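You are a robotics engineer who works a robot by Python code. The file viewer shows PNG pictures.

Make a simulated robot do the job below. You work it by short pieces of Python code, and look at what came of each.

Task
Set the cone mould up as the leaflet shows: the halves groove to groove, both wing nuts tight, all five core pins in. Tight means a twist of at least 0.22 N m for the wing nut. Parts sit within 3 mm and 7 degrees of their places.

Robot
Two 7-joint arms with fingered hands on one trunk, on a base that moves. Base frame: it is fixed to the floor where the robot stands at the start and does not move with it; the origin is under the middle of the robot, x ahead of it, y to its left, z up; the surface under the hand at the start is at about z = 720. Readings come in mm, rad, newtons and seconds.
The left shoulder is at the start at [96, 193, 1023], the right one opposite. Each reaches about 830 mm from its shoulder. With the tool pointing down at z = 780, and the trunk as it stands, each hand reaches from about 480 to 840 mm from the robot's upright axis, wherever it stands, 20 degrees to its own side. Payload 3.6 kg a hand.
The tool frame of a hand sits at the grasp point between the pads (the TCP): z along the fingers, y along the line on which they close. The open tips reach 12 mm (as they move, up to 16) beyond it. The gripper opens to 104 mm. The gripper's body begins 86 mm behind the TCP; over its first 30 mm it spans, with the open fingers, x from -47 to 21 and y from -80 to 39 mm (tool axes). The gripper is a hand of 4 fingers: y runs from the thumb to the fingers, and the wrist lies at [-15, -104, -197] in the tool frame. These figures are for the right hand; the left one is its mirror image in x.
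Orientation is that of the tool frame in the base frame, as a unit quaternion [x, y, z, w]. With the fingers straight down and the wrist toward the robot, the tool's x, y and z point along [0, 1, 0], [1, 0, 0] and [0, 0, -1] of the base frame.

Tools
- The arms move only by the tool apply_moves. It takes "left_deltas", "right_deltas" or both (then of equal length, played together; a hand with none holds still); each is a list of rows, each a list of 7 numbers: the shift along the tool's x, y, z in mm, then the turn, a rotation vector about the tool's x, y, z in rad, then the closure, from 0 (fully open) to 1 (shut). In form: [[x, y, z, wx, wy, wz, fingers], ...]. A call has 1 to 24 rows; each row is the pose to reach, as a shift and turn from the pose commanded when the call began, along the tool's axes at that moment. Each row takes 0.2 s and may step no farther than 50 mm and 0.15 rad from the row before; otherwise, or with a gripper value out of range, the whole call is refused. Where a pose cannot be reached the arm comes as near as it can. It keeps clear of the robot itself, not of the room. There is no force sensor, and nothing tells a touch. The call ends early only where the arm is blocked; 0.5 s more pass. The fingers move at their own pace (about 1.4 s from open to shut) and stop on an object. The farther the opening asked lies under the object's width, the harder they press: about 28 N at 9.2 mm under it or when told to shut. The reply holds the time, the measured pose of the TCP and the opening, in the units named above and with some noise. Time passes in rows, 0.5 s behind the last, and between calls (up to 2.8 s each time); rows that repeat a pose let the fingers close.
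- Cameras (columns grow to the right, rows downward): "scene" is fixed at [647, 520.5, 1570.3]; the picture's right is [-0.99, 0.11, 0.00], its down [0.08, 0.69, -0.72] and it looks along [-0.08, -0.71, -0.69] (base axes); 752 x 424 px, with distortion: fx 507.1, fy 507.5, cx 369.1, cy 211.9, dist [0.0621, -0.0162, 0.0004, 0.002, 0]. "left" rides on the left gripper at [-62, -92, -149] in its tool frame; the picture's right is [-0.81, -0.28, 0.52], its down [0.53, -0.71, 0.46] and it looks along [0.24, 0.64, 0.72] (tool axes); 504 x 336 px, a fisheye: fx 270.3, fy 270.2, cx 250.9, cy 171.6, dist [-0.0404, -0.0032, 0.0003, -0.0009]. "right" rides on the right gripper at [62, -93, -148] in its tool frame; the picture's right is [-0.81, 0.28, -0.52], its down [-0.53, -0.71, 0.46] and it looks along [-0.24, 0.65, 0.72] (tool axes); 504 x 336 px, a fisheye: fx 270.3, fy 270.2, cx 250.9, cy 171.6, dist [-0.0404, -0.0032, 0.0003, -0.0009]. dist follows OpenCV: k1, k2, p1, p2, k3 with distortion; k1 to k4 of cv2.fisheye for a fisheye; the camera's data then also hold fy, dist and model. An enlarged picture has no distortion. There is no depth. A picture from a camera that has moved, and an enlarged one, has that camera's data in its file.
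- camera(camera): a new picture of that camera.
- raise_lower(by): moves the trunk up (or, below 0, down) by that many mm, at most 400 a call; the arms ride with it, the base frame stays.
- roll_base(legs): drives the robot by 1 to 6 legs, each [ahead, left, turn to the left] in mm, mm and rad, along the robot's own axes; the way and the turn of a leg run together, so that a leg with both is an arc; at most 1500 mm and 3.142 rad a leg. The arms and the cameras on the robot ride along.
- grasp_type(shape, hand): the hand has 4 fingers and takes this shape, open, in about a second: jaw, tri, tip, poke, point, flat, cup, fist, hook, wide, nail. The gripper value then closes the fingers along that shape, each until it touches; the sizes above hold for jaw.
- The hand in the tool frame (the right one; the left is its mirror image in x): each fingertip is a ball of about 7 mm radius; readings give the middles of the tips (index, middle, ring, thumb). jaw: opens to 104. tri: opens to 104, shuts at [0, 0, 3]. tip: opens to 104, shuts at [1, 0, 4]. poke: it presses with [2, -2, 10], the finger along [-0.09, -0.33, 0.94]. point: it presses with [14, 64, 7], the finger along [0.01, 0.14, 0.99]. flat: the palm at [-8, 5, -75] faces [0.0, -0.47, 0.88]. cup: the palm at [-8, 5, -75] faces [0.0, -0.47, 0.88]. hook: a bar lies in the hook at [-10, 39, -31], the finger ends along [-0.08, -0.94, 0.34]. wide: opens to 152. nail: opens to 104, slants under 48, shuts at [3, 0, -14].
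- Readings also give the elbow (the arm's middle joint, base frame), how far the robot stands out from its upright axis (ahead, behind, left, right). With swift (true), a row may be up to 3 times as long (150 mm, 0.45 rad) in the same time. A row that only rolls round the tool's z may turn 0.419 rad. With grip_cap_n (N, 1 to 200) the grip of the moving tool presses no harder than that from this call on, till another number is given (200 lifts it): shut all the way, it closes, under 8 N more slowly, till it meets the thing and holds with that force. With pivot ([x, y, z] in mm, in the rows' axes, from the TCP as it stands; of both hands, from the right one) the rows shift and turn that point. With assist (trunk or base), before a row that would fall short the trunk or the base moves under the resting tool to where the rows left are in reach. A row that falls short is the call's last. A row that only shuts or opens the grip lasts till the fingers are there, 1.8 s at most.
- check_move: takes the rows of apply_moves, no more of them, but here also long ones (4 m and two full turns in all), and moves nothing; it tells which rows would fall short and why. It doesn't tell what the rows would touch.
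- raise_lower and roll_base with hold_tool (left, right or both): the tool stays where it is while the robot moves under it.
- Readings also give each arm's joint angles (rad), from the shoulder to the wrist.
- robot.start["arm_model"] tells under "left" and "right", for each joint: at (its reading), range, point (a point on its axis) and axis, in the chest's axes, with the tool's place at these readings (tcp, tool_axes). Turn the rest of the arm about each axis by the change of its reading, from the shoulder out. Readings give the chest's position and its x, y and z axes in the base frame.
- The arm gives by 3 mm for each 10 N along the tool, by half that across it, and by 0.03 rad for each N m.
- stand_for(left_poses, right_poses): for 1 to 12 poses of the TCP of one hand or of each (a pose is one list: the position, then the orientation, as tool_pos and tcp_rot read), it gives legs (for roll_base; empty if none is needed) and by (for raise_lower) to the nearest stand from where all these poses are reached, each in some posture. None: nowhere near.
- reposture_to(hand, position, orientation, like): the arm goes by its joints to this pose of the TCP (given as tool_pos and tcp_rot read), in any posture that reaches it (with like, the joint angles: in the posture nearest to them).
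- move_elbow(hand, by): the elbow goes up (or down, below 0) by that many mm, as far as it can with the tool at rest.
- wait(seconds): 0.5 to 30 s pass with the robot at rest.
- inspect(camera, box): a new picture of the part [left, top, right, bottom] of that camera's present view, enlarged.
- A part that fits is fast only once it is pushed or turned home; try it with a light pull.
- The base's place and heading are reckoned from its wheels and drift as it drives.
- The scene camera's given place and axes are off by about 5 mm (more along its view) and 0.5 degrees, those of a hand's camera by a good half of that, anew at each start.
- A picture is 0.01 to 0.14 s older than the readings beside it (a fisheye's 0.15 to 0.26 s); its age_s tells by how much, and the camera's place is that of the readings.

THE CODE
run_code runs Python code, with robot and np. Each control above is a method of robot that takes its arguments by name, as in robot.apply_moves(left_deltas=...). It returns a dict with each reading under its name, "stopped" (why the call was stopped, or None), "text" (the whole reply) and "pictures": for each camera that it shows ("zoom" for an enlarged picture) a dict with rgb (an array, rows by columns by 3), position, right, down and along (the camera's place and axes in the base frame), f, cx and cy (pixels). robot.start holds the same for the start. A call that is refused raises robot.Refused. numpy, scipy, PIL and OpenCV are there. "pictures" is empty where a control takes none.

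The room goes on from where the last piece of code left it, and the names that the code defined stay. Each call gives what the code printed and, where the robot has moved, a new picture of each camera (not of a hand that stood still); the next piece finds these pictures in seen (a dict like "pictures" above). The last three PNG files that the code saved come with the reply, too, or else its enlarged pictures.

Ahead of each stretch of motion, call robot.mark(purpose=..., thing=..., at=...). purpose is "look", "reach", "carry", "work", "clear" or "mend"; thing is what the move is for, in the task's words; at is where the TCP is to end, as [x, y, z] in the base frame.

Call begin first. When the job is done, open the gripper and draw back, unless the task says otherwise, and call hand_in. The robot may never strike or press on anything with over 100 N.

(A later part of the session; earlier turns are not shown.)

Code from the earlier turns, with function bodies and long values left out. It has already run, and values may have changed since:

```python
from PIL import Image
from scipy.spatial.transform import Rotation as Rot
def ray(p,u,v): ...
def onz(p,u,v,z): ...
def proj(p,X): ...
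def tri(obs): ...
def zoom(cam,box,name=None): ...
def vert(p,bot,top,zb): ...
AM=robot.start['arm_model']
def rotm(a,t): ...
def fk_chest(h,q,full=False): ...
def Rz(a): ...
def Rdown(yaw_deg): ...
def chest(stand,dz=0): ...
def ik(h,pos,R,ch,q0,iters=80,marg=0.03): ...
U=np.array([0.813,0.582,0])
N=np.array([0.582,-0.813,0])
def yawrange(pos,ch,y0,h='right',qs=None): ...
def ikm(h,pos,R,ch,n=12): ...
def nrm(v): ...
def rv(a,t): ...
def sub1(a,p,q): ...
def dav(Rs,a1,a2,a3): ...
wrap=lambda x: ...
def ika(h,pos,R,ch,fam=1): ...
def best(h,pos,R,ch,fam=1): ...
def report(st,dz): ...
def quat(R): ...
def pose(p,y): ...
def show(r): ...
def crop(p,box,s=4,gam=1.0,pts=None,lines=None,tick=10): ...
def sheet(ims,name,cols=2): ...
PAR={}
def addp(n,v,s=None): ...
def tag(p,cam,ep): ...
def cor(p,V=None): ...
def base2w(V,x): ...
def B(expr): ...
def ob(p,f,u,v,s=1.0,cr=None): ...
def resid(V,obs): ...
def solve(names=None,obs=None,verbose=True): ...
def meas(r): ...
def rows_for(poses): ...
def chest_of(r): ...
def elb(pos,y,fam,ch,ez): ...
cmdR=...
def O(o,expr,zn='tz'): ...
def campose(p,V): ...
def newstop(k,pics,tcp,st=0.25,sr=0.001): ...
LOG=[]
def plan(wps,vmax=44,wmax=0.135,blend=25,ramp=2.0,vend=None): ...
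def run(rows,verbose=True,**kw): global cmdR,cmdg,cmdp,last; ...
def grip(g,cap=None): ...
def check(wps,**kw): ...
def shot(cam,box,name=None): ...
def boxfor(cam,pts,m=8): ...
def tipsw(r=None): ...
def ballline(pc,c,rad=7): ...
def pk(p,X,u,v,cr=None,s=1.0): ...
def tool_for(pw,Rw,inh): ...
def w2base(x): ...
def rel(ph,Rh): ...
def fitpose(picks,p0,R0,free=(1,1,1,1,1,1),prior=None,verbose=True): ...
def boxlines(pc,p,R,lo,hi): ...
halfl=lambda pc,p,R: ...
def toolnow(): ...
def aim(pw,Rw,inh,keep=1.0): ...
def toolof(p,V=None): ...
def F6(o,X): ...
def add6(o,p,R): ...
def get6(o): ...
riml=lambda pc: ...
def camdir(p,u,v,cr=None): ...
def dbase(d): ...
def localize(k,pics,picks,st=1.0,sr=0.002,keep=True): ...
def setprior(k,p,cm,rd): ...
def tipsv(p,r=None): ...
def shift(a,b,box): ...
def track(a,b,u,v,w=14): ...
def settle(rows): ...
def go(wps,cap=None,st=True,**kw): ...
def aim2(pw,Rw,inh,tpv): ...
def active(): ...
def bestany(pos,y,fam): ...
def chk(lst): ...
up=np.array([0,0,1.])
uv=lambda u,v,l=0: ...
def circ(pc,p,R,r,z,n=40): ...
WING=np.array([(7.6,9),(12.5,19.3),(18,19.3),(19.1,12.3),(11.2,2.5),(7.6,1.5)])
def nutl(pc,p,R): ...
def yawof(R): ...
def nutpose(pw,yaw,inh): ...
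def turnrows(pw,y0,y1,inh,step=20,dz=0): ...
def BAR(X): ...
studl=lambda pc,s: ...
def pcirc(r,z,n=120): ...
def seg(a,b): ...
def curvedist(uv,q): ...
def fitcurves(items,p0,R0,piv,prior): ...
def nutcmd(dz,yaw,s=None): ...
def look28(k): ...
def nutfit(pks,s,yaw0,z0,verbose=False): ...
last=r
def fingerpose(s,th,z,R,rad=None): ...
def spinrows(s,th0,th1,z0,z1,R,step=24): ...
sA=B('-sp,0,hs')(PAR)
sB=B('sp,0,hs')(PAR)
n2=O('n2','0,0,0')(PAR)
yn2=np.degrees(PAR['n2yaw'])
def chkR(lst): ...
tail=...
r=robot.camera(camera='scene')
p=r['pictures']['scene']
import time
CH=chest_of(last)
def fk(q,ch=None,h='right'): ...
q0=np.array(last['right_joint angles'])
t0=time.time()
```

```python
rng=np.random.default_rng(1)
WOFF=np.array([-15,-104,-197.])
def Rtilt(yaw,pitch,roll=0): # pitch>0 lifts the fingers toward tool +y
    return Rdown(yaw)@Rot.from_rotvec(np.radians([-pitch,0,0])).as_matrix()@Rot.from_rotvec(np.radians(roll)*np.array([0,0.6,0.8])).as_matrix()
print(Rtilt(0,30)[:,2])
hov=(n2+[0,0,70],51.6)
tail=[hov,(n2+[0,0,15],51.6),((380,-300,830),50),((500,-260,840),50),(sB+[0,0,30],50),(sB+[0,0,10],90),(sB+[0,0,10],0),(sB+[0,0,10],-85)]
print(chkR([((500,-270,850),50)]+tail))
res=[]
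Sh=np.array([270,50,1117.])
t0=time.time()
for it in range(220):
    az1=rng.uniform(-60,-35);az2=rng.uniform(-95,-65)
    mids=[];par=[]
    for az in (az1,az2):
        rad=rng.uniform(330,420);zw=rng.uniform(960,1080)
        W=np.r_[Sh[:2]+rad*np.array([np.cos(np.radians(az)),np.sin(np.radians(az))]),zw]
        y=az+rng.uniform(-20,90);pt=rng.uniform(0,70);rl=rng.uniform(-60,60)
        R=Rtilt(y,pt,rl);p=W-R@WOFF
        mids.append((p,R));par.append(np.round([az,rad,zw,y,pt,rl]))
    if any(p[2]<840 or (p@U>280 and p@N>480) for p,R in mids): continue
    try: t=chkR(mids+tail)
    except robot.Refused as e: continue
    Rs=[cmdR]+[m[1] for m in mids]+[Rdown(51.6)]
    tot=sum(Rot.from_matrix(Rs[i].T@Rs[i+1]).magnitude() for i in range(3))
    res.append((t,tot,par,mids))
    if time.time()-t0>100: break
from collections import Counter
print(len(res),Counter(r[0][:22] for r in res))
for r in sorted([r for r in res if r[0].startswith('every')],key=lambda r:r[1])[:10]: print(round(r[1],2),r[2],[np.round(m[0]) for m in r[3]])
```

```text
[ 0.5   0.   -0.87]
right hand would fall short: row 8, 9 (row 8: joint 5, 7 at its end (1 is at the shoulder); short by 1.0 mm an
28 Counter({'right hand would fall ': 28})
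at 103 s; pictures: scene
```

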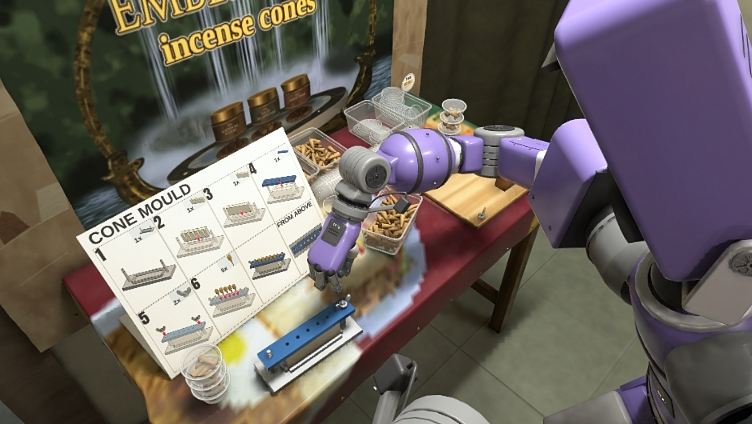

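```python
for r in res: print(r[0][28:110],r[2][0][3:],r[2][1][3:])
def jac(q):
    m=AM['right'];at=np.array(m['at']);P=np.array(m['point']);A=np.array(m['axis']);c,Rc=CH
    R=np.eye(3);t=np.zeros(3);pts=[];ax=[]
    for i in range(7):
        pts.append(R@P[i]+t);ax.append(R@A[i])
        Ri=rotm(A[i],q[i]-at[i]);t=R@(P[i]-Ri@P[i])+t;R=R@Ri
    p=R@np.array(m['tcp'])+t
    J=np.vstack([np.array([np.cross(a,p-x) for a,x in zip(ax,pts)]).T,np.array(ax).T])
    return np.vstack([Rc@J[:3],Rc@J[3:]])
print(fk(np.array([-0.62,0.69,1.07,1.47,1.92,-1.48,-1.88])))
```

```text
row 1, 2, 3, 9, 10 (row 1: joint 5, 7 at its end (1 is at the shoulder); short by [-57.  28. -36.] [-61.  34.  58.]
 row 9, 10 (row 9: joint 2, 7 at its end (1 is at the shoulder); short by 2.0 mm a [-48.  19. -25.] [-33.  42. -56.]
 row 9, 10 (row 9: joint 3, 7 at its end (1 is at the shoulder); short by 1.0 mm a [-61.  68.  23.] [-0. 57. 58.]
 row 2, 3, 4, 5, 6, 7, 9, 10 (row 2: joint 7 at its end (1 is at the shoulder); sh [-48.   7.  -3.] [  8.  28. -24.]
 row 10 (row 10: joint 1, 2 at its end (1 is at the shoulder); short by 2.0 mm and [45. 67. 18.] [-77.  23.   5.]
 row 9, 10 (row 9: joint 5, 7 at its end (1 is at the shoulder); short by 1.0 mm a [-38.   6. -16.] [-70.  49.   5.]
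 row 3, 4, 5, 6, 7, 9, 10 (row 3: joint 2, 7 at its end (1 is at the shoulder); sh [-49.  11. -18.] [-73.  39.  49.]
 row 2, 3, 9, 10 (row 2: joint 5 at its end (1 is at the shoulder); short by 54.0  [-63.  56.  13.] [-79.  47.  19.]
 row 9, 10 (row 9: joint 5, 7 at its end (1 is at the shoulder); short by 1.0 mm a [-48.  52.  43.] [-34.  60. -42.]
 row 9, 10 (row 9: joint 5, 7 at its end (1 is at the shoulder); short by 1.0 mm a [-58.  22.  58.] [-10.   8. -34.]
 row 3, 4, 5, 6, 7, 8, 9, 10 (row 3: joint 7 at its end (1 is at the shoulder); sh [-56.  21.  -5.] [-104.   34.  -38.]
 row 3, 4, 5, 6, 7, 9, 10 (row 3: joint 2, 7 at its end (1 is at the shoulder); sh [-60.  45.   8.] [-84.  34.  30.]
 row 9, 10 (row 9: joint 5, 7 at its end (1 is at the shoulder); short by 1.0 mm a [-69.  51.  55.] [-16.  45.   3.]
 row 9, 10 (row 9: joint 5, 7 at its end (1 is at the shoulder); short by 1.0 mm a [ 39.  50. -33.] [-97.  17. -53.]
 row 2, 3, 9, 10 (row 2: joint 5 at its end (1 is at the shoulder); short by 218.0 [-39.  51. -47.] [-94.  27.   9.]
 row 9, 10 (row 9: joint 5, 7 at its end (1 is at the shoulder); short by 1.0 mm a [-75.  54.  27.] [-20.  58. -30.]
 row 9, 10 (row 9: joint 5, 7 at its end (1 is at the shoulder); short by 1.0 mm a [42. 59.  8.] [-10.   8.   7.]
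 row 1, 2, 9, 10 (row 1: joint 5, 7 at its end (1 is at the shoulder); short by 10 [-71.  29.  -6.] [-19.  28.  42.]
 row 9, 10 (row 9: joint 3, 7 at its end (1 is at the shoulder); short by 1.0 mm a [25. 11. 46.] [-16.  42.  26.]
 row 9, 10 (row 9: joint 5, 7 at its end (1 is at the shoulder); short by 1.0 mm a [40. 42. 22.] [-6. 29. 59.]
 row 5, 6, 7, 8, 9, 10 (row 5: joint 7 at its end (1 is at the shoulder); short by [-60.  31.  55.] [-39.  64. -59.]
 row 9, 10 (row 9: joint 2, 7 at its end (1 is at the shoulder); short by 2.0 mm a [23. 47. 34.] [-77.  53.  31.]
 row 9, 10 (row 9: joint 5, 7 at its end (1 is at the shoulder); short by 1.0 mm a [-58.  58. -38.] [ -4.  51. -51.]
 row 1, 9, 10 (row 1: joint 5 at its end (1 is at the shoulder); short by 106.0 mm [-70.  56. -11.] [-48.  54.  10.]
 row 2, 3, 4, 5, 9, 10 (row 2: joint 2, 7 at its end (1 is at the shoulder); short [-71.  32.  52.] [-35.  57.  38.]
 row 2, 3, 5, 6, 7, 8, 9, 10 (row 2: joint 2, 7 at its end (1 is at the shoulder); [26. 36. 54.] [-97.  35. -56.]
 row 9, 10 (row 9: joint 5, 7 at its end (1 is at the shoulder); short by 1.0 mm a [12.  3. 12.] [-35.  64. -14.]
 row 5, 6, 7, 8, 9, 10 (row 5: joint 7 at its end (1 is at the shoulder); short by [-69.  24.  19.] [-46.  66. -54.]
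(array([ 284.68, -306.02,  739.15]), array([[-0.79,  0.62,  0.  ],
       [ 0.62,  0.79,  0.  ],
       [-0.  ,  0.  , -1.  ]]), array([[ 271.05,  117.54, 1117.32],
       [ 271.61,   49.54, 1117.32],
       [ 205.57,  -10.57, 1089.3 ],
       [  72.1 , -170.48, 1017.3 ],
       [ 107.82, -254.57,  985.83],
       [ 231.59, -397.9 ,  936.01],
       [ 252.12, -371.71,  892.24]]))
at 103 s; pictures: none, as the robot has not moved
```

```python
for i,(p,R,g,r) in enumerate(LOG): print(i,r['time'],np.round(p).tolist(),round(yawof(R)),r['right_shape'],np.round(r['right_joint angles'],2).tolist(),np.round(r['right_elbow']).tolist(),r['chest position'][2])
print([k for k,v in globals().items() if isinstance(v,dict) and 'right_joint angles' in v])
```

```text
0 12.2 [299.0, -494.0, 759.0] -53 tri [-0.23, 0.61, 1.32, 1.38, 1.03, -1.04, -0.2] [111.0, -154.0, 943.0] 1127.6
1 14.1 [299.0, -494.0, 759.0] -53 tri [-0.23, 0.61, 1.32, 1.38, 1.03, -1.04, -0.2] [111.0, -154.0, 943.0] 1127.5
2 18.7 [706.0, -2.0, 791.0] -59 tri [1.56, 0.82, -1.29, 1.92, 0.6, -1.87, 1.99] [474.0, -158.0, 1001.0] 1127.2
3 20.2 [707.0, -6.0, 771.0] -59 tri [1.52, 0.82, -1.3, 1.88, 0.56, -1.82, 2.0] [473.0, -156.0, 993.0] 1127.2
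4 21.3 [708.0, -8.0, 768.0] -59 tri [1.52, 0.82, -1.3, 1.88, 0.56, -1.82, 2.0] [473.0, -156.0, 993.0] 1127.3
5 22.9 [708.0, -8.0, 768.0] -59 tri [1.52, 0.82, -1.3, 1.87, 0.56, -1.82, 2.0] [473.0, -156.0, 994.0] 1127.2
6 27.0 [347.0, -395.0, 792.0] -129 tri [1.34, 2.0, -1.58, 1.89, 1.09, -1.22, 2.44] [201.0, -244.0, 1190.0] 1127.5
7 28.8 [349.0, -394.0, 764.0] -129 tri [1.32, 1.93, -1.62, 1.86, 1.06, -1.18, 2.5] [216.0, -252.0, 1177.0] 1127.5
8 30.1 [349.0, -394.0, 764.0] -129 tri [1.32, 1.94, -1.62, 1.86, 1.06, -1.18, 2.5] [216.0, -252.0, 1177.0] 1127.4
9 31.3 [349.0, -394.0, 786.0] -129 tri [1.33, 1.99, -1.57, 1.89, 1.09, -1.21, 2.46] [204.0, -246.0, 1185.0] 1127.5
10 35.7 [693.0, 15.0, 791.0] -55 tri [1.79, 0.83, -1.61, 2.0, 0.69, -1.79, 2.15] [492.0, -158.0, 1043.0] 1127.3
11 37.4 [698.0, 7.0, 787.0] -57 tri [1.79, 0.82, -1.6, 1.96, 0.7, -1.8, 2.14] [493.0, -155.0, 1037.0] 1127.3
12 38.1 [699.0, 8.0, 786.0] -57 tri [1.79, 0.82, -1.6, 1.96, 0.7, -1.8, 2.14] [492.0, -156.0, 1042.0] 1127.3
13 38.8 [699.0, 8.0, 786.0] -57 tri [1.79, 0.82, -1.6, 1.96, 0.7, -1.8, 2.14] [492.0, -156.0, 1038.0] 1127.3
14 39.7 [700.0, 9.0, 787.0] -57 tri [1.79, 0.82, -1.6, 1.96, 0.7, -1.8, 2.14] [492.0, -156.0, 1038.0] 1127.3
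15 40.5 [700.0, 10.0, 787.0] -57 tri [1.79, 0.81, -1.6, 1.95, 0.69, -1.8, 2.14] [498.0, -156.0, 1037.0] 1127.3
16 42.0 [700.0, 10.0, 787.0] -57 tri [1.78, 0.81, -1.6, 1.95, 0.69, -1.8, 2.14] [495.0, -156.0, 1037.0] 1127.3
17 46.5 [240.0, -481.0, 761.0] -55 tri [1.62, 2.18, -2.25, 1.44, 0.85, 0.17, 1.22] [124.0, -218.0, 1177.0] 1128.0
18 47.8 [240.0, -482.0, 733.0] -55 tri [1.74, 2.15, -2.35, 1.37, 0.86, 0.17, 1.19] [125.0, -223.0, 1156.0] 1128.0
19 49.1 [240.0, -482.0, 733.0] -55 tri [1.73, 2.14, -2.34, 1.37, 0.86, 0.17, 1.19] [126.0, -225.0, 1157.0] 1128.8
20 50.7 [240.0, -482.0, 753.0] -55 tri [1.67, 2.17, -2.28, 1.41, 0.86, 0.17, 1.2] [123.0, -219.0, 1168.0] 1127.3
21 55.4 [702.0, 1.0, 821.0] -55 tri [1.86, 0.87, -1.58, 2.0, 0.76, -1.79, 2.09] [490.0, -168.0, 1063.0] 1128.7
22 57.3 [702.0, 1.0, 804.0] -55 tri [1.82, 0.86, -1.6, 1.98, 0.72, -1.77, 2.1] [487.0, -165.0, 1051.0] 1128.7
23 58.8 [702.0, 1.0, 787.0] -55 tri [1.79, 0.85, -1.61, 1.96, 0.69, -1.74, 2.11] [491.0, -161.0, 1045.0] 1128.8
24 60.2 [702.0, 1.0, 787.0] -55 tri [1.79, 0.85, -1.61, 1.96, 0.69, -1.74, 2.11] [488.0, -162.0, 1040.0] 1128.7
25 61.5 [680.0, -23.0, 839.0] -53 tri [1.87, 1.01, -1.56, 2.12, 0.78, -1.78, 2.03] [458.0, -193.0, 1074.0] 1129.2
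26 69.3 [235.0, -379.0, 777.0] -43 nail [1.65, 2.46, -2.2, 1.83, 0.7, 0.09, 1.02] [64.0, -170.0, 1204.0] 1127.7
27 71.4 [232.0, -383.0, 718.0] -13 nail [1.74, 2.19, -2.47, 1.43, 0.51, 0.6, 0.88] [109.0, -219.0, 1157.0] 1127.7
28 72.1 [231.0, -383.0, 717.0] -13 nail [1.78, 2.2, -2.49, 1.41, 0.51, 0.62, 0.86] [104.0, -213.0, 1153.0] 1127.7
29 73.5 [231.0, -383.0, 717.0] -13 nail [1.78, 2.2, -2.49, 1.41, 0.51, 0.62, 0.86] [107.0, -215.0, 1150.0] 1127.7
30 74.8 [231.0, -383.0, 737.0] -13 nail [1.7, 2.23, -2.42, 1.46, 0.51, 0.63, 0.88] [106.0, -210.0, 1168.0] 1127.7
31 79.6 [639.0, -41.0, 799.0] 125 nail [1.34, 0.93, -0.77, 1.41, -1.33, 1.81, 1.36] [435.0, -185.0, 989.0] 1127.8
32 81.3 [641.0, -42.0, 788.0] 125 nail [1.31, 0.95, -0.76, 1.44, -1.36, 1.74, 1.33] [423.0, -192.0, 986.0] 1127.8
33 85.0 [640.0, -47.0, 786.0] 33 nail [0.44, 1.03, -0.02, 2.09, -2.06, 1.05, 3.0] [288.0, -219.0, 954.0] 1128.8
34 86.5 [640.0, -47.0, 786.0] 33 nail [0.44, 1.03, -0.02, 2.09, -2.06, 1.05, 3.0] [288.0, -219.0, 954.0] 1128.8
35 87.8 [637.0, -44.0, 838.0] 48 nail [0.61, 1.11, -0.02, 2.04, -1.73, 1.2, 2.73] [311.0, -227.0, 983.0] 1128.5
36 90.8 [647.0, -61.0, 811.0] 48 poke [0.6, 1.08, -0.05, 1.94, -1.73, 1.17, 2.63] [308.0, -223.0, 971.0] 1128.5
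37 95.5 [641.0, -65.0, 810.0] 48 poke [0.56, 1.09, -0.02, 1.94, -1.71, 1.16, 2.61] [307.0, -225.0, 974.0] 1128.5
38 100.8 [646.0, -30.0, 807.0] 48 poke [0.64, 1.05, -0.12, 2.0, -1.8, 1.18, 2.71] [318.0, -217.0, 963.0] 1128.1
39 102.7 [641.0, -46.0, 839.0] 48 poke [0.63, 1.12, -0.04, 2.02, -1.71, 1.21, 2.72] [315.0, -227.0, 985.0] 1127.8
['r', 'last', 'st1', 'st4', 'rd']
at 103 s; pictures: none, as the robot has not moved
```

```python
def chkT(lst,n=200):
    t=robot.check_move(right_deltas=rows_for([(np.array(p,float),Rdown(y) if np.isscalar(y) else y,0.5) for p,y in lst]))['text'].split('\n')[0];return t[:n]
for out_y,pick_y,back in [(50,51.6,(-10,-50)),(80,51.6,(-10,-50)),(50,51.6,(-50,-55)),(80,-38.4,(-45,-55)),(20,-38.4,(-45,-55)),(110,51.6,(-30,-55))]:
    L=[((500,-250,850),out_y)]+([((350,-310,820),min(out_y,51.6))] if pick_y<0 else [])+[(n2+[0,0,60],pick_y),(n2+[0,0,15],pick_y),(n2+[0,-10,70],pick_y),((370,-330,830),back[0]),((520,-270,840),back[1]),(sB+[0,0,30],-55),(sB+[0,0,10],0),(sB+[0,0,10],90),(sB+[0,0,10],0),(sB+[0,0,10],-85)]
    try: print(out_y,pick_y,back,len(L),chkT(L))
    except robot.Refused as e: print(e)
```

```text
50 51.6 (-10, -50) 11 every row is in reach
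80 51.6 (-10, -50) 11 every row is in reach
50 51.6 (-50, -55) 11 every row is in reach
80 -38.4 (-45, -55) 12 every row is in reach
20 -38.4 (-45, -55) 12 every row is in reach
110 51.6 (-30, -55) 11 every row is in reach
at 103 s; pictures: scene
```

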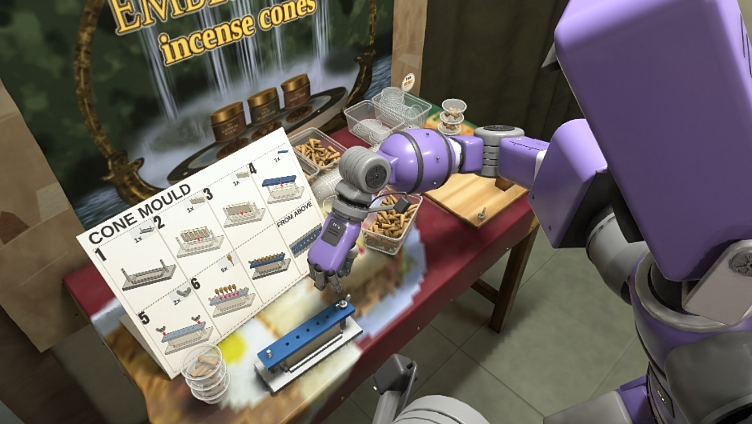

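```python
print(WING)
robot.mark(purpose='reach',thing='second wing nut',at=[273,-319,745])
r=robot.grasp_type(shape='tip',hand='right');last=r;cmdg=0
show(r)
wy=51.6;wd=np.array([np.cos(np.radians(wy)),np.sin(np.radians(wy)),0]);Rn=Rdown(wy-90)
pw=n2-14.5*wd+[0,0,15.5]
pg2=pw-Rn@np.array([1,0,4.])
print(pg2)
wps=[((505,-245,845),15,0.45),((360,-315,820),-25,0.72),(pg2+[0,0,32],Rn,0.8)]
rows=settle(plan(wps,blend=50));print(len(rows))
L=[(p,R) for p,R,g in rows]+[(pg2,Rn),(pg2+[0,-10,60],Rn),((370,-330,830),-45),((520,-270,840),-55),(sB+[0,0,30],-55),(sB+[0,0,10],95),(sB+[0,0,10],-85)]
print(len(L),chkT(L))
```

```text
[[ 7.6  9. ]
 [12.5 19.3]
 [18.  19.3]
 [19.1 12.3]
 [11.2  2.5]
 [ 7.6  1.5]]
t 103.6 stopped None
R pos [639.2, -45.9, 841.0] yaw 48.16 z-axis [-0.0019, 0.0007, -1.0] open 95.4 tip
tips [[0.1, 53.9, 4.9], [-8.8, -3.9, -47.1], [-25.2, -6.8, -54.1], [0.4, -56.1, 3.3]]
q [0.634, 1.115, -0.044, 2.016, -1.71, 1.208, 2.719] elbow [315.1, -227.2, 984.9]
chest [253.0, 242.0, 1127.8] [0.8516, 0.007, -0.5242] base [191.7, 241.1, 0.012]
[ 273.03 -319.62  744.5 ]
16
23 right hand would fall short: row 23 (row 23: joint 1, 2 at its end (1 is at the shoulder); short by 2.0 mm and 0.332 rad; another posture of the arm reaches the last pose; with assist the robot looks
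at 104 s; pictures: scene, right
```

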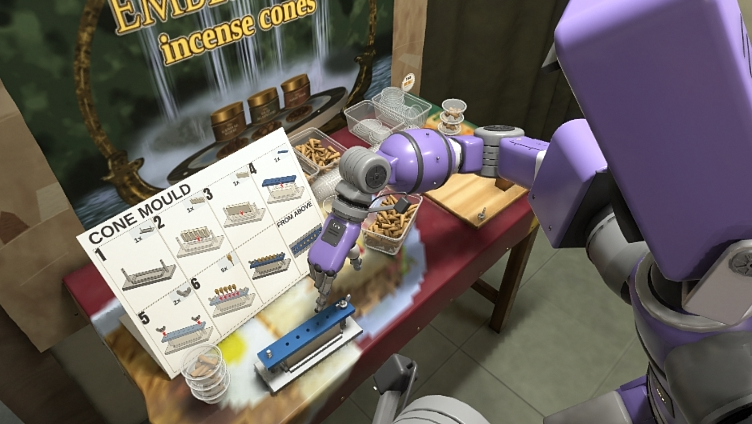

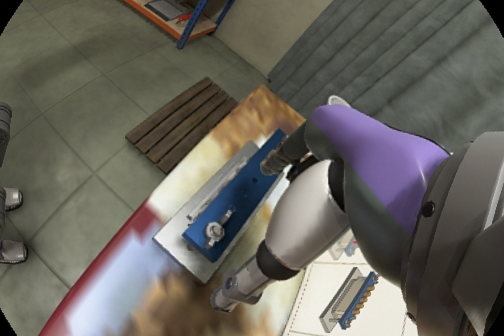

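```python
tailB=[(pg2,Rn),((370,-330,830),-45),((520,-270,840),-55),(sB+[0,0,30],-55),(sB+[0,0,10],95),(sB+[0,0,10],0),(sB+[0,0,10],-90),(sA+[0,0,10],-90)]
cands={}
for k,(y1,y2) in enumerate([(15,-25),(48,10),(48,30),(70,30),(30,0)]):
    wps=[((505,-245,845),y1,0.45),((360,-315,820),y2,0.72),(pg2+[0,0,32],Rn,0.8)]
    rows=plan(wps,blend=50);cands[k]=wps
    L=[(p,R) for p,R,g in rows]
    L=(L if len(L)<=16 else L[1::2]+L[-1:])+tailB
    print(y1,y2,len(rows),len(L),chkT(L,130))
```

```text
15 -25 15 23 right hand would fall short: row 22 (row 22: joint 1, 2 at its end (1 is at the shoulder); short by 1.0 mm and 0.419 rad; another 
48 10 19 18 every row is in reach
48 30 20 19 every row is in reach
70 30 22 20 every row is in reach
30 0 16 24 every row is in reach
at 108 s; pictures: scene
```

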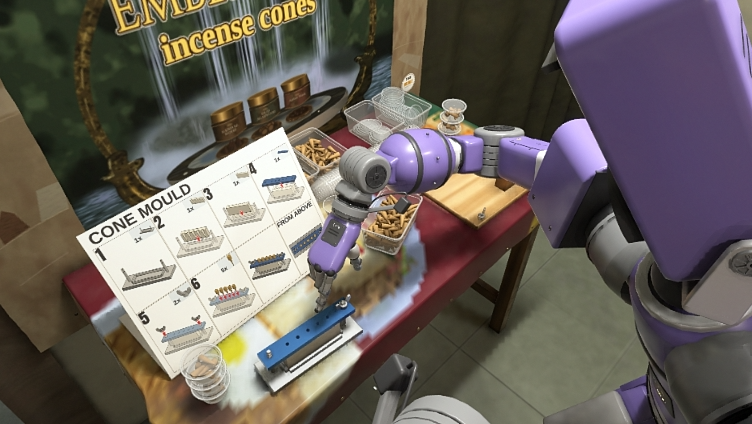

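```python
robot.mark(purpose='reach',thing='second wing nut',at=[273,-320,745])
r=go(cands[1],cap=30,blend=50)
zr=shot('right',[195,155,315,275]);zs=shot('scene',[455,170,525,235])
sheet([crop(zr,[0,0,zr['rgb'].shape[1],zr['rgb'].shape[0]],2,tick=20),crop(zs,[0,0,zs['rgb'].shape[1],zs['rgb'].shape[0]],2,tick=20)],'a.png')
```

```text
t 112.7 pos [ 273.4 -318.8  777.1] err [0.37 0.82 0.6 ] rot err [0.0035, -0.0072, 0.0035] open 23.4 g 0.8
  tips [[0.1, 17.3, 3.2], [-8.8, -3.9, -47.1], [-25.3, -7.1, -56.6], [-0.3, -19.6, 3.2]] q [-0.223, 0.112, 1.457, 2.061, -2.061, 1.306, 2.777] elbow [60.1, -16.8, 896.2] chest z 1127.5
at 113 s; pictures: scene, right
```

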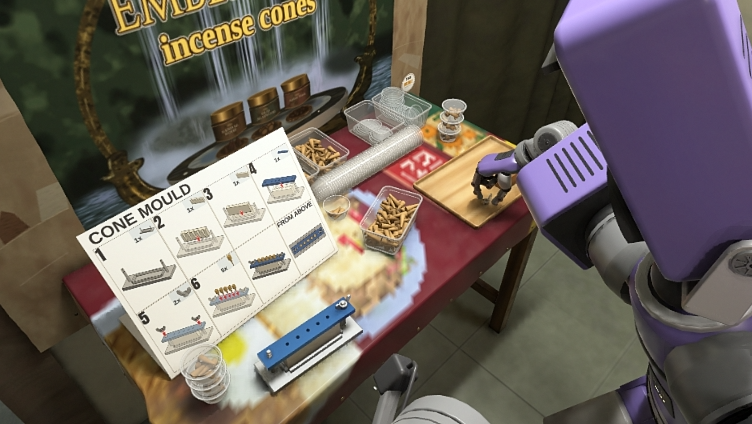

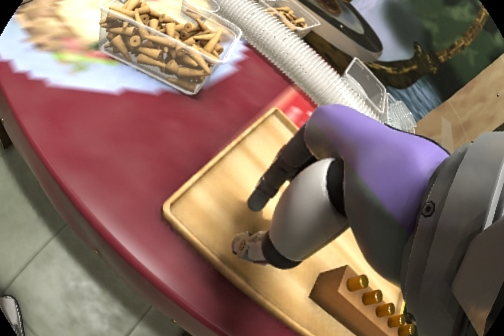

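```python
Rn2=Rz(np.radians(wy))
def ball(pc,c,r=7,n=30):
    d=np.array(c)-pc['position'];d/=np.linalg.norm(d);a=np.cross(d,[0,0,1.]);a/=np.linalg.norm(a);b=np.cross(d,a);t=np.linspace(0,2*np.pi,n)
    return proj(pc,c+r*(np.outer(np.cos(t),a)+np.outer(np.sin(t),b)))
tv=tipsv(zr);print(tv,toolof(zr,PAR)[0],zr['rgb'].shape,zs['rgb'].shape)
ims=[]
for z in (zr,zs):
    c=cor(z);H,W=z['rgb'].shape[:2]
    ims+=[crop(z,[0,0,W,H],2,tick=20),crop(z,[0,0,W,H],2,tick=20,lines=nutl(c,n2,Rn2)+[ball(c,tv[0]),ball(c,tv[3])])]
sheet(ims,'a.png')
for back in [(-45,-55),(-20,-30),(0,20)]:
    L=[(pg2,Rn),((370,-330,830),back[0]),((520,-270,840),back[1]),(sB+[0,0,30],-55),(sB+[0,0,10],95),(sB+[0,0,10],0),(sB+[0,0,10],-90),(sA+[0,0,10],-90)]
    print(back,chkT(L,150))
```

```text
[[ 287.92 -330.53  775.17]
 [ 265.42 -324.46  825.32]
 [ 252.65 -335.47  834.73]
 [ 258.66 -308.05  774.98]] [ 274.24 -319.93  778.28] (504, 504, 3) (421, 752, 3)
(-45, -55) right hand would fall short: row 3, 4, 5, 6, 7, 8 (row 3: joint 5, 7 at its end (1 is at the shoulder); short by 77.0 mm and 0.105 rad; another postur
(-20, -30) right hand would fall short: row 4, 5, 6, 7, 8 (row 4: joint 5, 7 at its end (1 is at the shoulder); short by 356.0 mm and 0.384 rad; another posture 
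(0, 20) right hand would fall short: row 4, 5, 6, 7, 8 (row 4: joint 5, 7 at its end (1 is at the shoulder); short by 221.0 mm and 0.716 rad; another posture
at 113 s; pictures: scene
```

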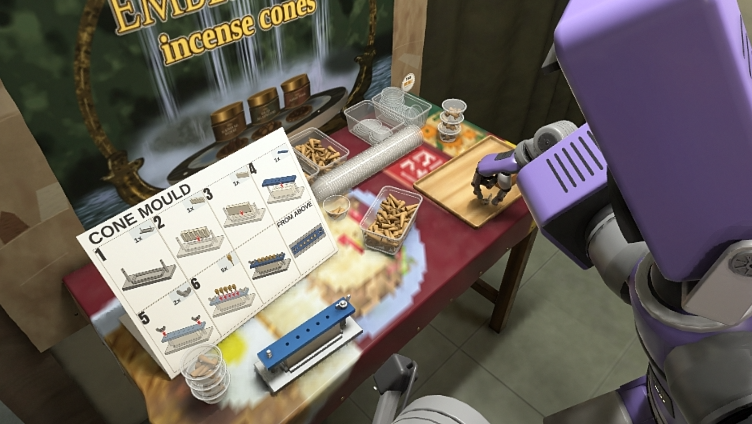

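```python
import os
print(os.getcwd(),os.path.exists('a.png'),os.path.getsize('a.png'))
c=cor(zr)
sheet([crop(zr,[40,230,340,500],3,tick=20),crop(zr,[40,230,340,500],3,tick=20,lines=nutl(c,n2,Rn2)+[ball(c,tv[0]),ball(c,tv[3])])],'b1.png')
c=cor(zs)
crop(zs,[100,50,620,421],2,tick=20,lines=nutl(c,n2,Rn2)+[ball(c,tv[0]),ball(c,tv[3])]).save('b2.png')
```

```text
/workdir/runs/start0 True 2047249
at 113 s; pictures: b1.png, b2.png
```

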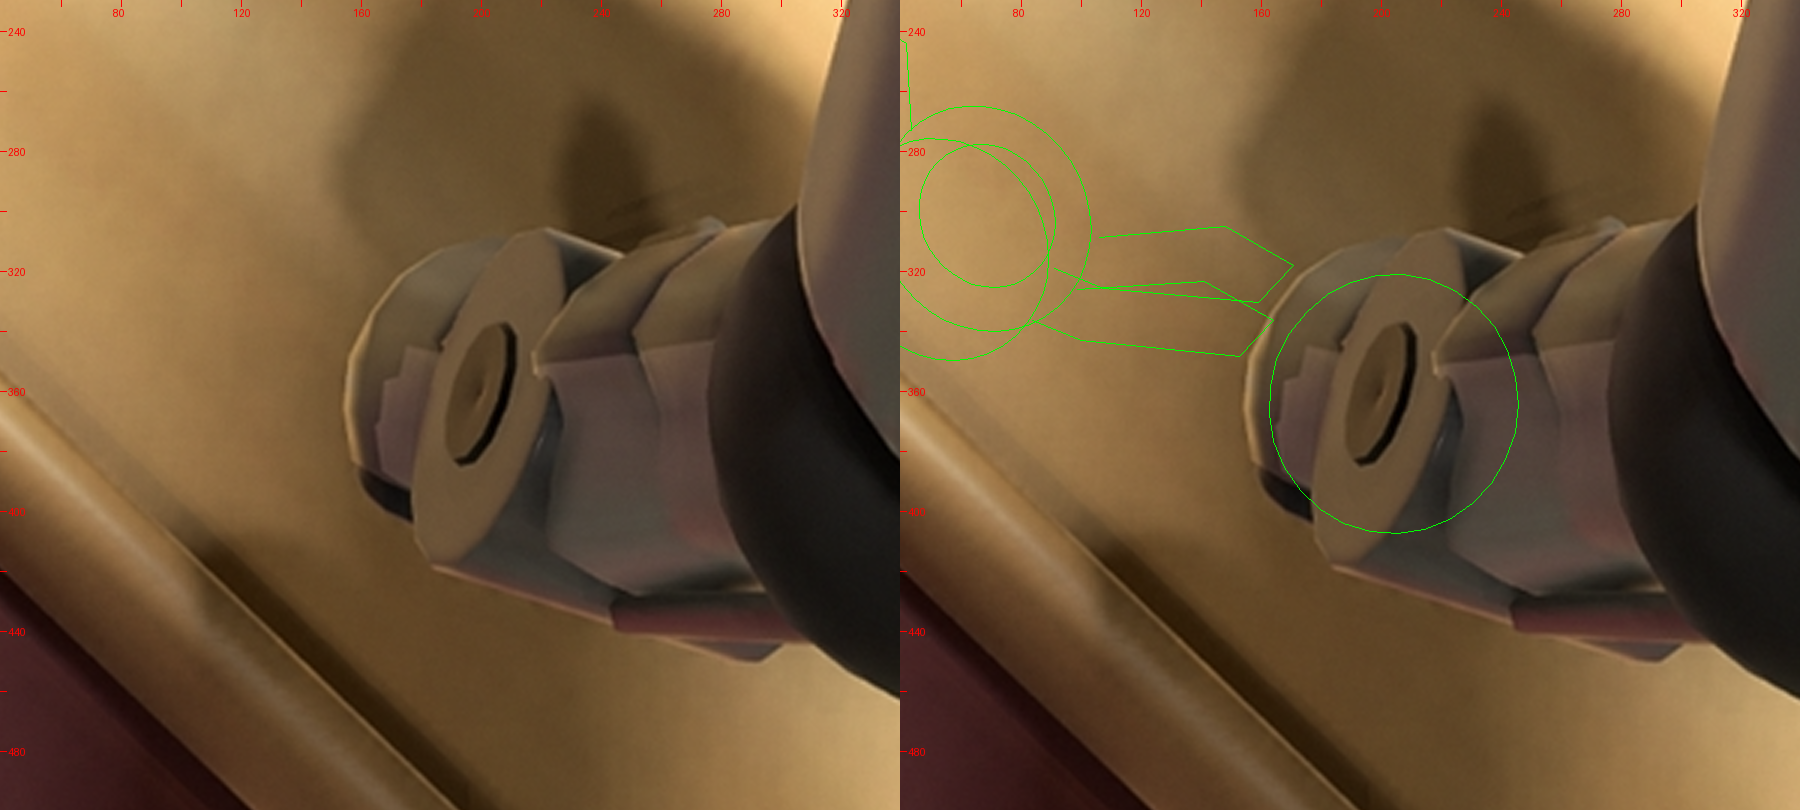

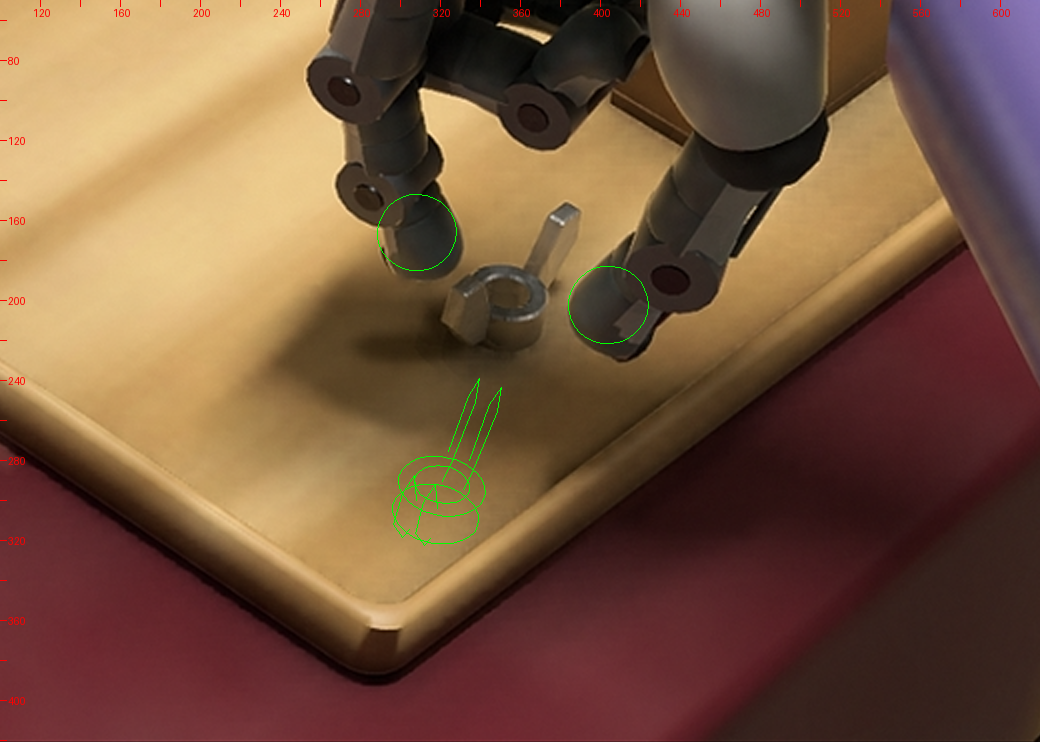

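```python
print(last['text'])
p_old=tag(p,'scene',1) if isinstance(p,dict) else None
p_old=Image.open('s.png').resize((752,424),Image.BICUBIC)
pn=robot.camera(camera='scene')['pictures']['scene'];tag(pn,'scene',1)
print(proj(cor(pn),n2+[0,0,8]),onz(cor(zs),350,197,733))
sheet([crop(np.array(p_old),[340,110,540,260],4,tick=10),crop(pn,[340,110,540,260],4,tick=10)],'b1.png')
for x in rows: pass
```

```text
time: 112.7
left_tool_pos: [712.9, 424.5, 1095.7]
left_tcp_rot: [0.704, 0.71, -0.001, 0.0]
left_opening: 103.6
left_shape: jaw
left_fingertips: [[-6.0, 57.8, 2.5], [11.0, 59.1, 3.8], [28.6, 60.3, -0.4], [0.0, -58.7, 2.1]]
left_joint angles: [1.918, 0.693, -0.668, 1.96, 1.051, -2.009, 0.855]
left_elbow: [516.5, 625.8, 1088.2]
right_tool_pos: [273.4, -318.8, 777.1]
right_tcp_rot: [0.9, 0.437, 0.004, 0.0]
right_opening: 23.4
right_shape: tip
right_fingertips: [[0.1, 17.3, 3.2], [-8.8, -3.9, -47.1], [-25.3, -7.1, -56.6], [-0.3, -19.6, 3.2]]
right_joint angles: [-0.223, 0.112, 1.457, 2.061, -2.061, 1.306, 2.777]
right_elbow: [60.1, -16.8, 896.2]
right joints allow a turn about the tool's z of: [0.524, -6.109]
trunk travel left (down, up): [-350.0, 186.0]
robot x, y, heading: [191.7, 241.1, 0.012]
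stands out: [600.0, 273.0, 455.0, 618.0]
chest position: [253.0, 242.0, 1127.5]
chest axes: [[0.8514, 0.007, -0.5245], [-0.0082, 1.0, 0.0], [0.5245, 0.0043, 0.8514]]
[[481.3  215.12]] [ 257.62 -356.95  733.  ]
at 113 s; pictures: b1.png
```

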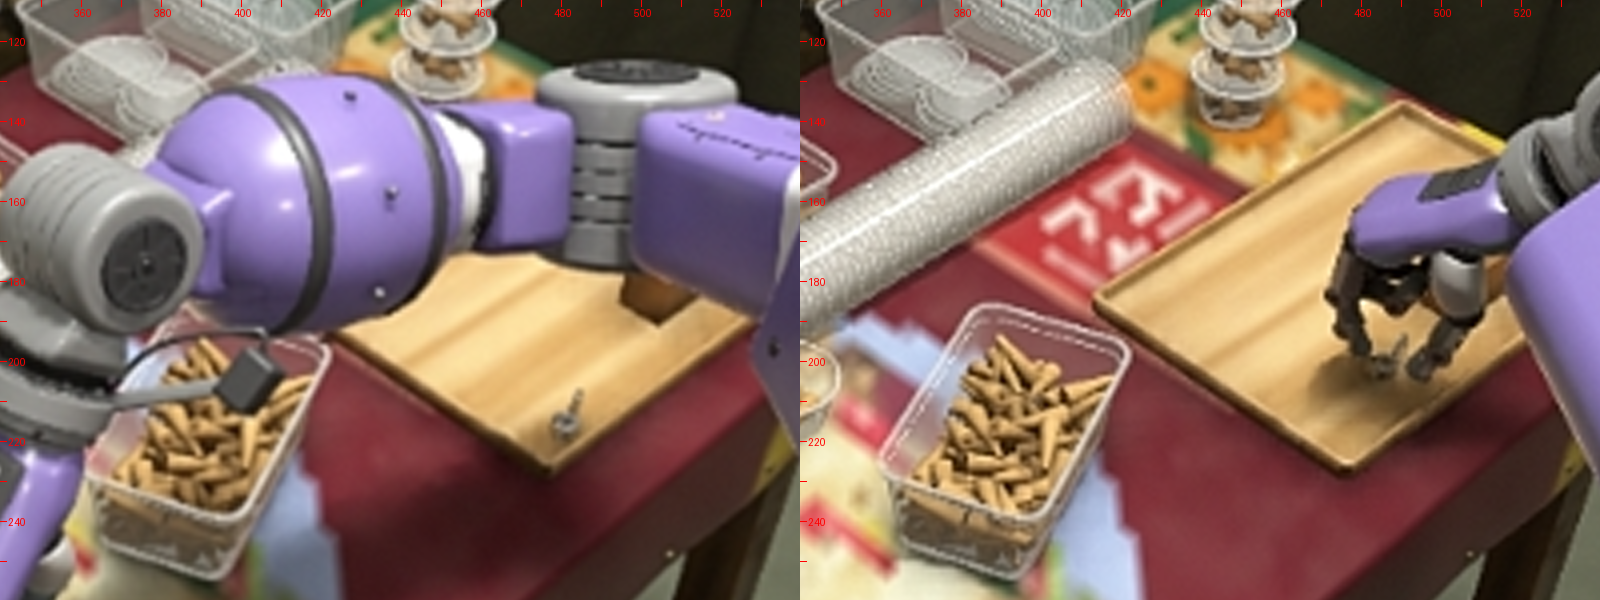

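```python
zs=shot('scene',[474,188,500,208]);print(zs['rgb'].shape)
c=cor(zs);H,W=zs['rgb'].shape[:2]
n2=np.array([257.6,-357,725.]);wy=55
crop(zs,[180,60,560,380],4,gam=0.7,tick=10,lines=nutl(c,n2,Rz(np.radians(wy)))).save('b1.png')
CH=chest_of(last)
RG=np.array(AM['right']['range'])
def selfmotion(q,sgn,n=400,st=0.02):
    q=np.array(q,float);p0,R0_,_=fk(q);v0=None;out=[]
    for i in range(n):
        J=jac(q);Js=J.copy();Js[:3]/=300
        v=np.linalg.svd(Js)[2][-1]
        if v0 is None:
            dz=fk(q+v*1e-3)[2][3,2]-fk(q)[2][3,2];v=v*np.sign(dz)*sgn
        elif v@v0<0: v=-v
        v0=v;q=q+v*st
        p,R,P=fk(q);e=np.r_[(p0-p)/300,Rot.from_matrix(R0_@R.T).as_rotvec()];Js=jac(q);Js[:3]/=300;q=q+np.linalg.pinv(Js)@e
        out.append((q.copy(),P[3]))
        if (q<RG[:,0]).any() or (q>RG[:,1]).any(): break
    return out
for q,e in selfmotion(last['right_joint angles'],1)[::20]: print(q,np.round(e))
```

```text
(421, 752, 3)
[-0.24  0.11  1.45  2.06 -2.06  1.29  2.78] [ 57. -16. 898.]
[-0.48  0.16  1.32  2.06 -1.96  1.06  2.9 ] [ 16. -30. 955.]
at 113 s; pictures: b1.png
```

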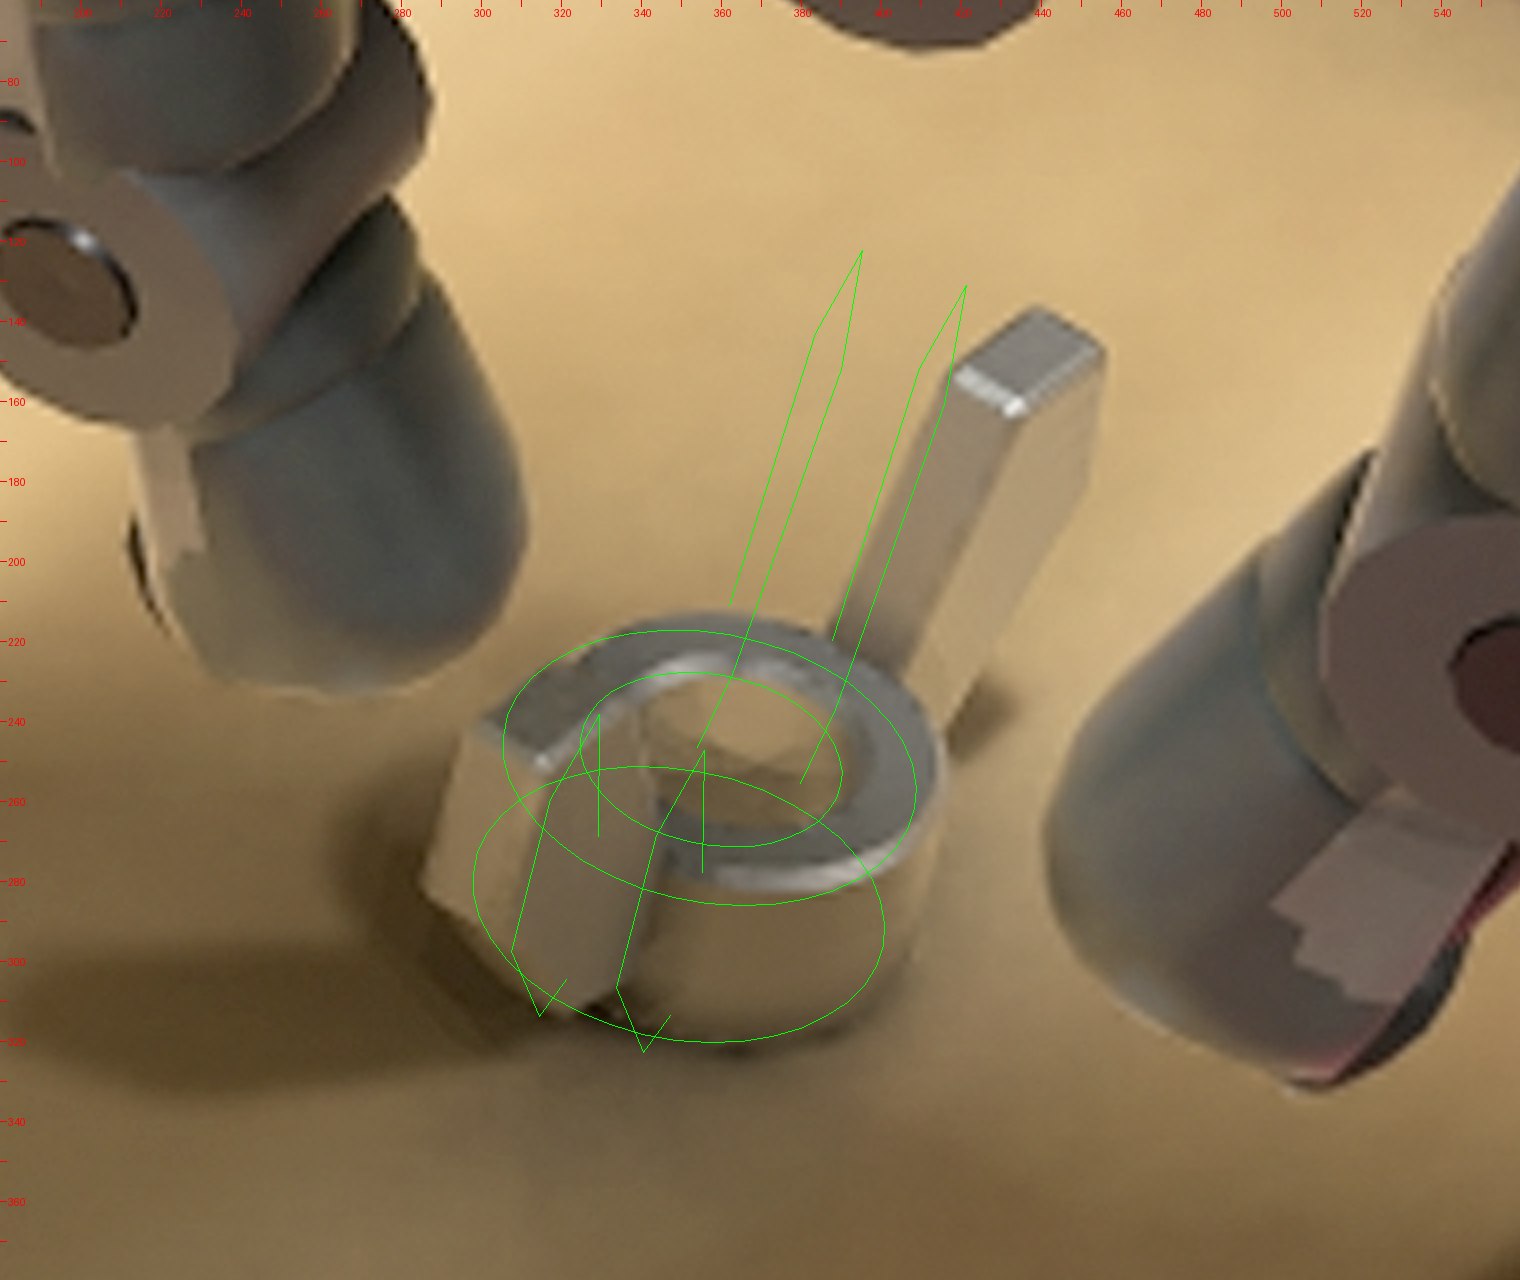

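```python
pks=[pk(zs,(-12.5,-2.15,19.3),417,153),pk(zs,(-12.5,2.15,19.3),434,164),pk(zs,(-18,2.15,19.3),456,147),pk(zs,(-18,-2.15,19.3),438,136),pk(zs,(18,-2.15,19.3),297,240),pk(zs,(18,2.15,19.3),315,251),pk(zs,(19.1,-2.15,12.3),284,282)]
pp,RR=fitpose(pks,n2,Rz(np.radians(42)),free=(1,1,0,0,0,1))
n2=pp;wy=np.degrees(np.arctan2(RR[1,0],RR[0,0]));print(n2,wy,(n2-np.array([282.66,-307.47,725]))@N)
crop(zs,[240,100,500,350],3,gam=0.7,tick=10,lines=nutl(c,n2,RR)).save('b1.png')
Rn=Rdown(wy);TIPC=np.array([0,-1.1,3.2])
pg2=n2+[0,0,16.2]-Rn@TIPC;print(pg2)
def dls(q,poses):
    q=np.array(q,float);out=[]
    for p,R in poses:
        for it in range(8):
            p0,R0_,P=fk(q);e=np.r_[(p-p0)/300,Rot.from_matrix(R@R0_.T).as_rotvec()];Js=jac(q);Js[:3]/=300
            q=q+Js.T@np.linalg.solve(Js@Js.T+1e-4*np.eye(6),e)
        out.append((q.copy(),fk(q)[2][3]))
    return out
rows=plan([(pg2+[0,0,26],Rn,0.52)])
qs=dls(last['right_joint angles'],[(p,R) for p,R,g in rows]);print(len(rows),qs[-1])
for q,e in selfmotion(qs[-1][0],1)[::25]: print(q,np.round(e))
L=[(p,R) for p,R,g in rows]
print(chkT(L+[(pg2,Rn),(pg2+[0,0,60],Rn),((370,-340,830),-30),((520,-270,840),-55),(sB+[0,0,30],-55),(sB+[0,0,10],95),(sB+[0,0,10],0),(sB+[0,0,10],-90)],150))
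```

```text
fit pos [ 256.45 -356.94  725.  ] ypr [37.37  0.    0.  ] sd [0.0629, 0.0849, 0.0037] 
  res [-2.2, -2.5, 3.4, 0.0, 2.8, 0.8, -1.8, -1.7, -2.7, 1.8, 2.0, 4.6, -1.4, -3.2]
[ 256.45 -356.94  725.  ] 37.367898838877345 24.964993953595805
[ 257.33 -356.27  744.4 ]
12 (array([-0.37,  0.63,  1.36,  1.31, -1.48,  1.75,  1.41]), array([  88.75, -158.04,  969.75]))
[-0.38  0.63  1.35  1.31 -1.47  1.74  1.41] [  88. -158.  972.]
[-0.66  0.69  1.21  1.31 -1.17  1.5   1.35] [  69. -173. 1029.]
[-0.93  0.79  1.08  1.31 -0.86  1.3   1.22] [  73. -191. 1085.]
right hand would fall short: row 16, 17, 18, 19, 20 (row 16: joint 5, 7 at its end (1 is at the shoulder); short by 54.0 mm and 0.14 rad; another post
at 113 s; pictures: scene, b1.png
```

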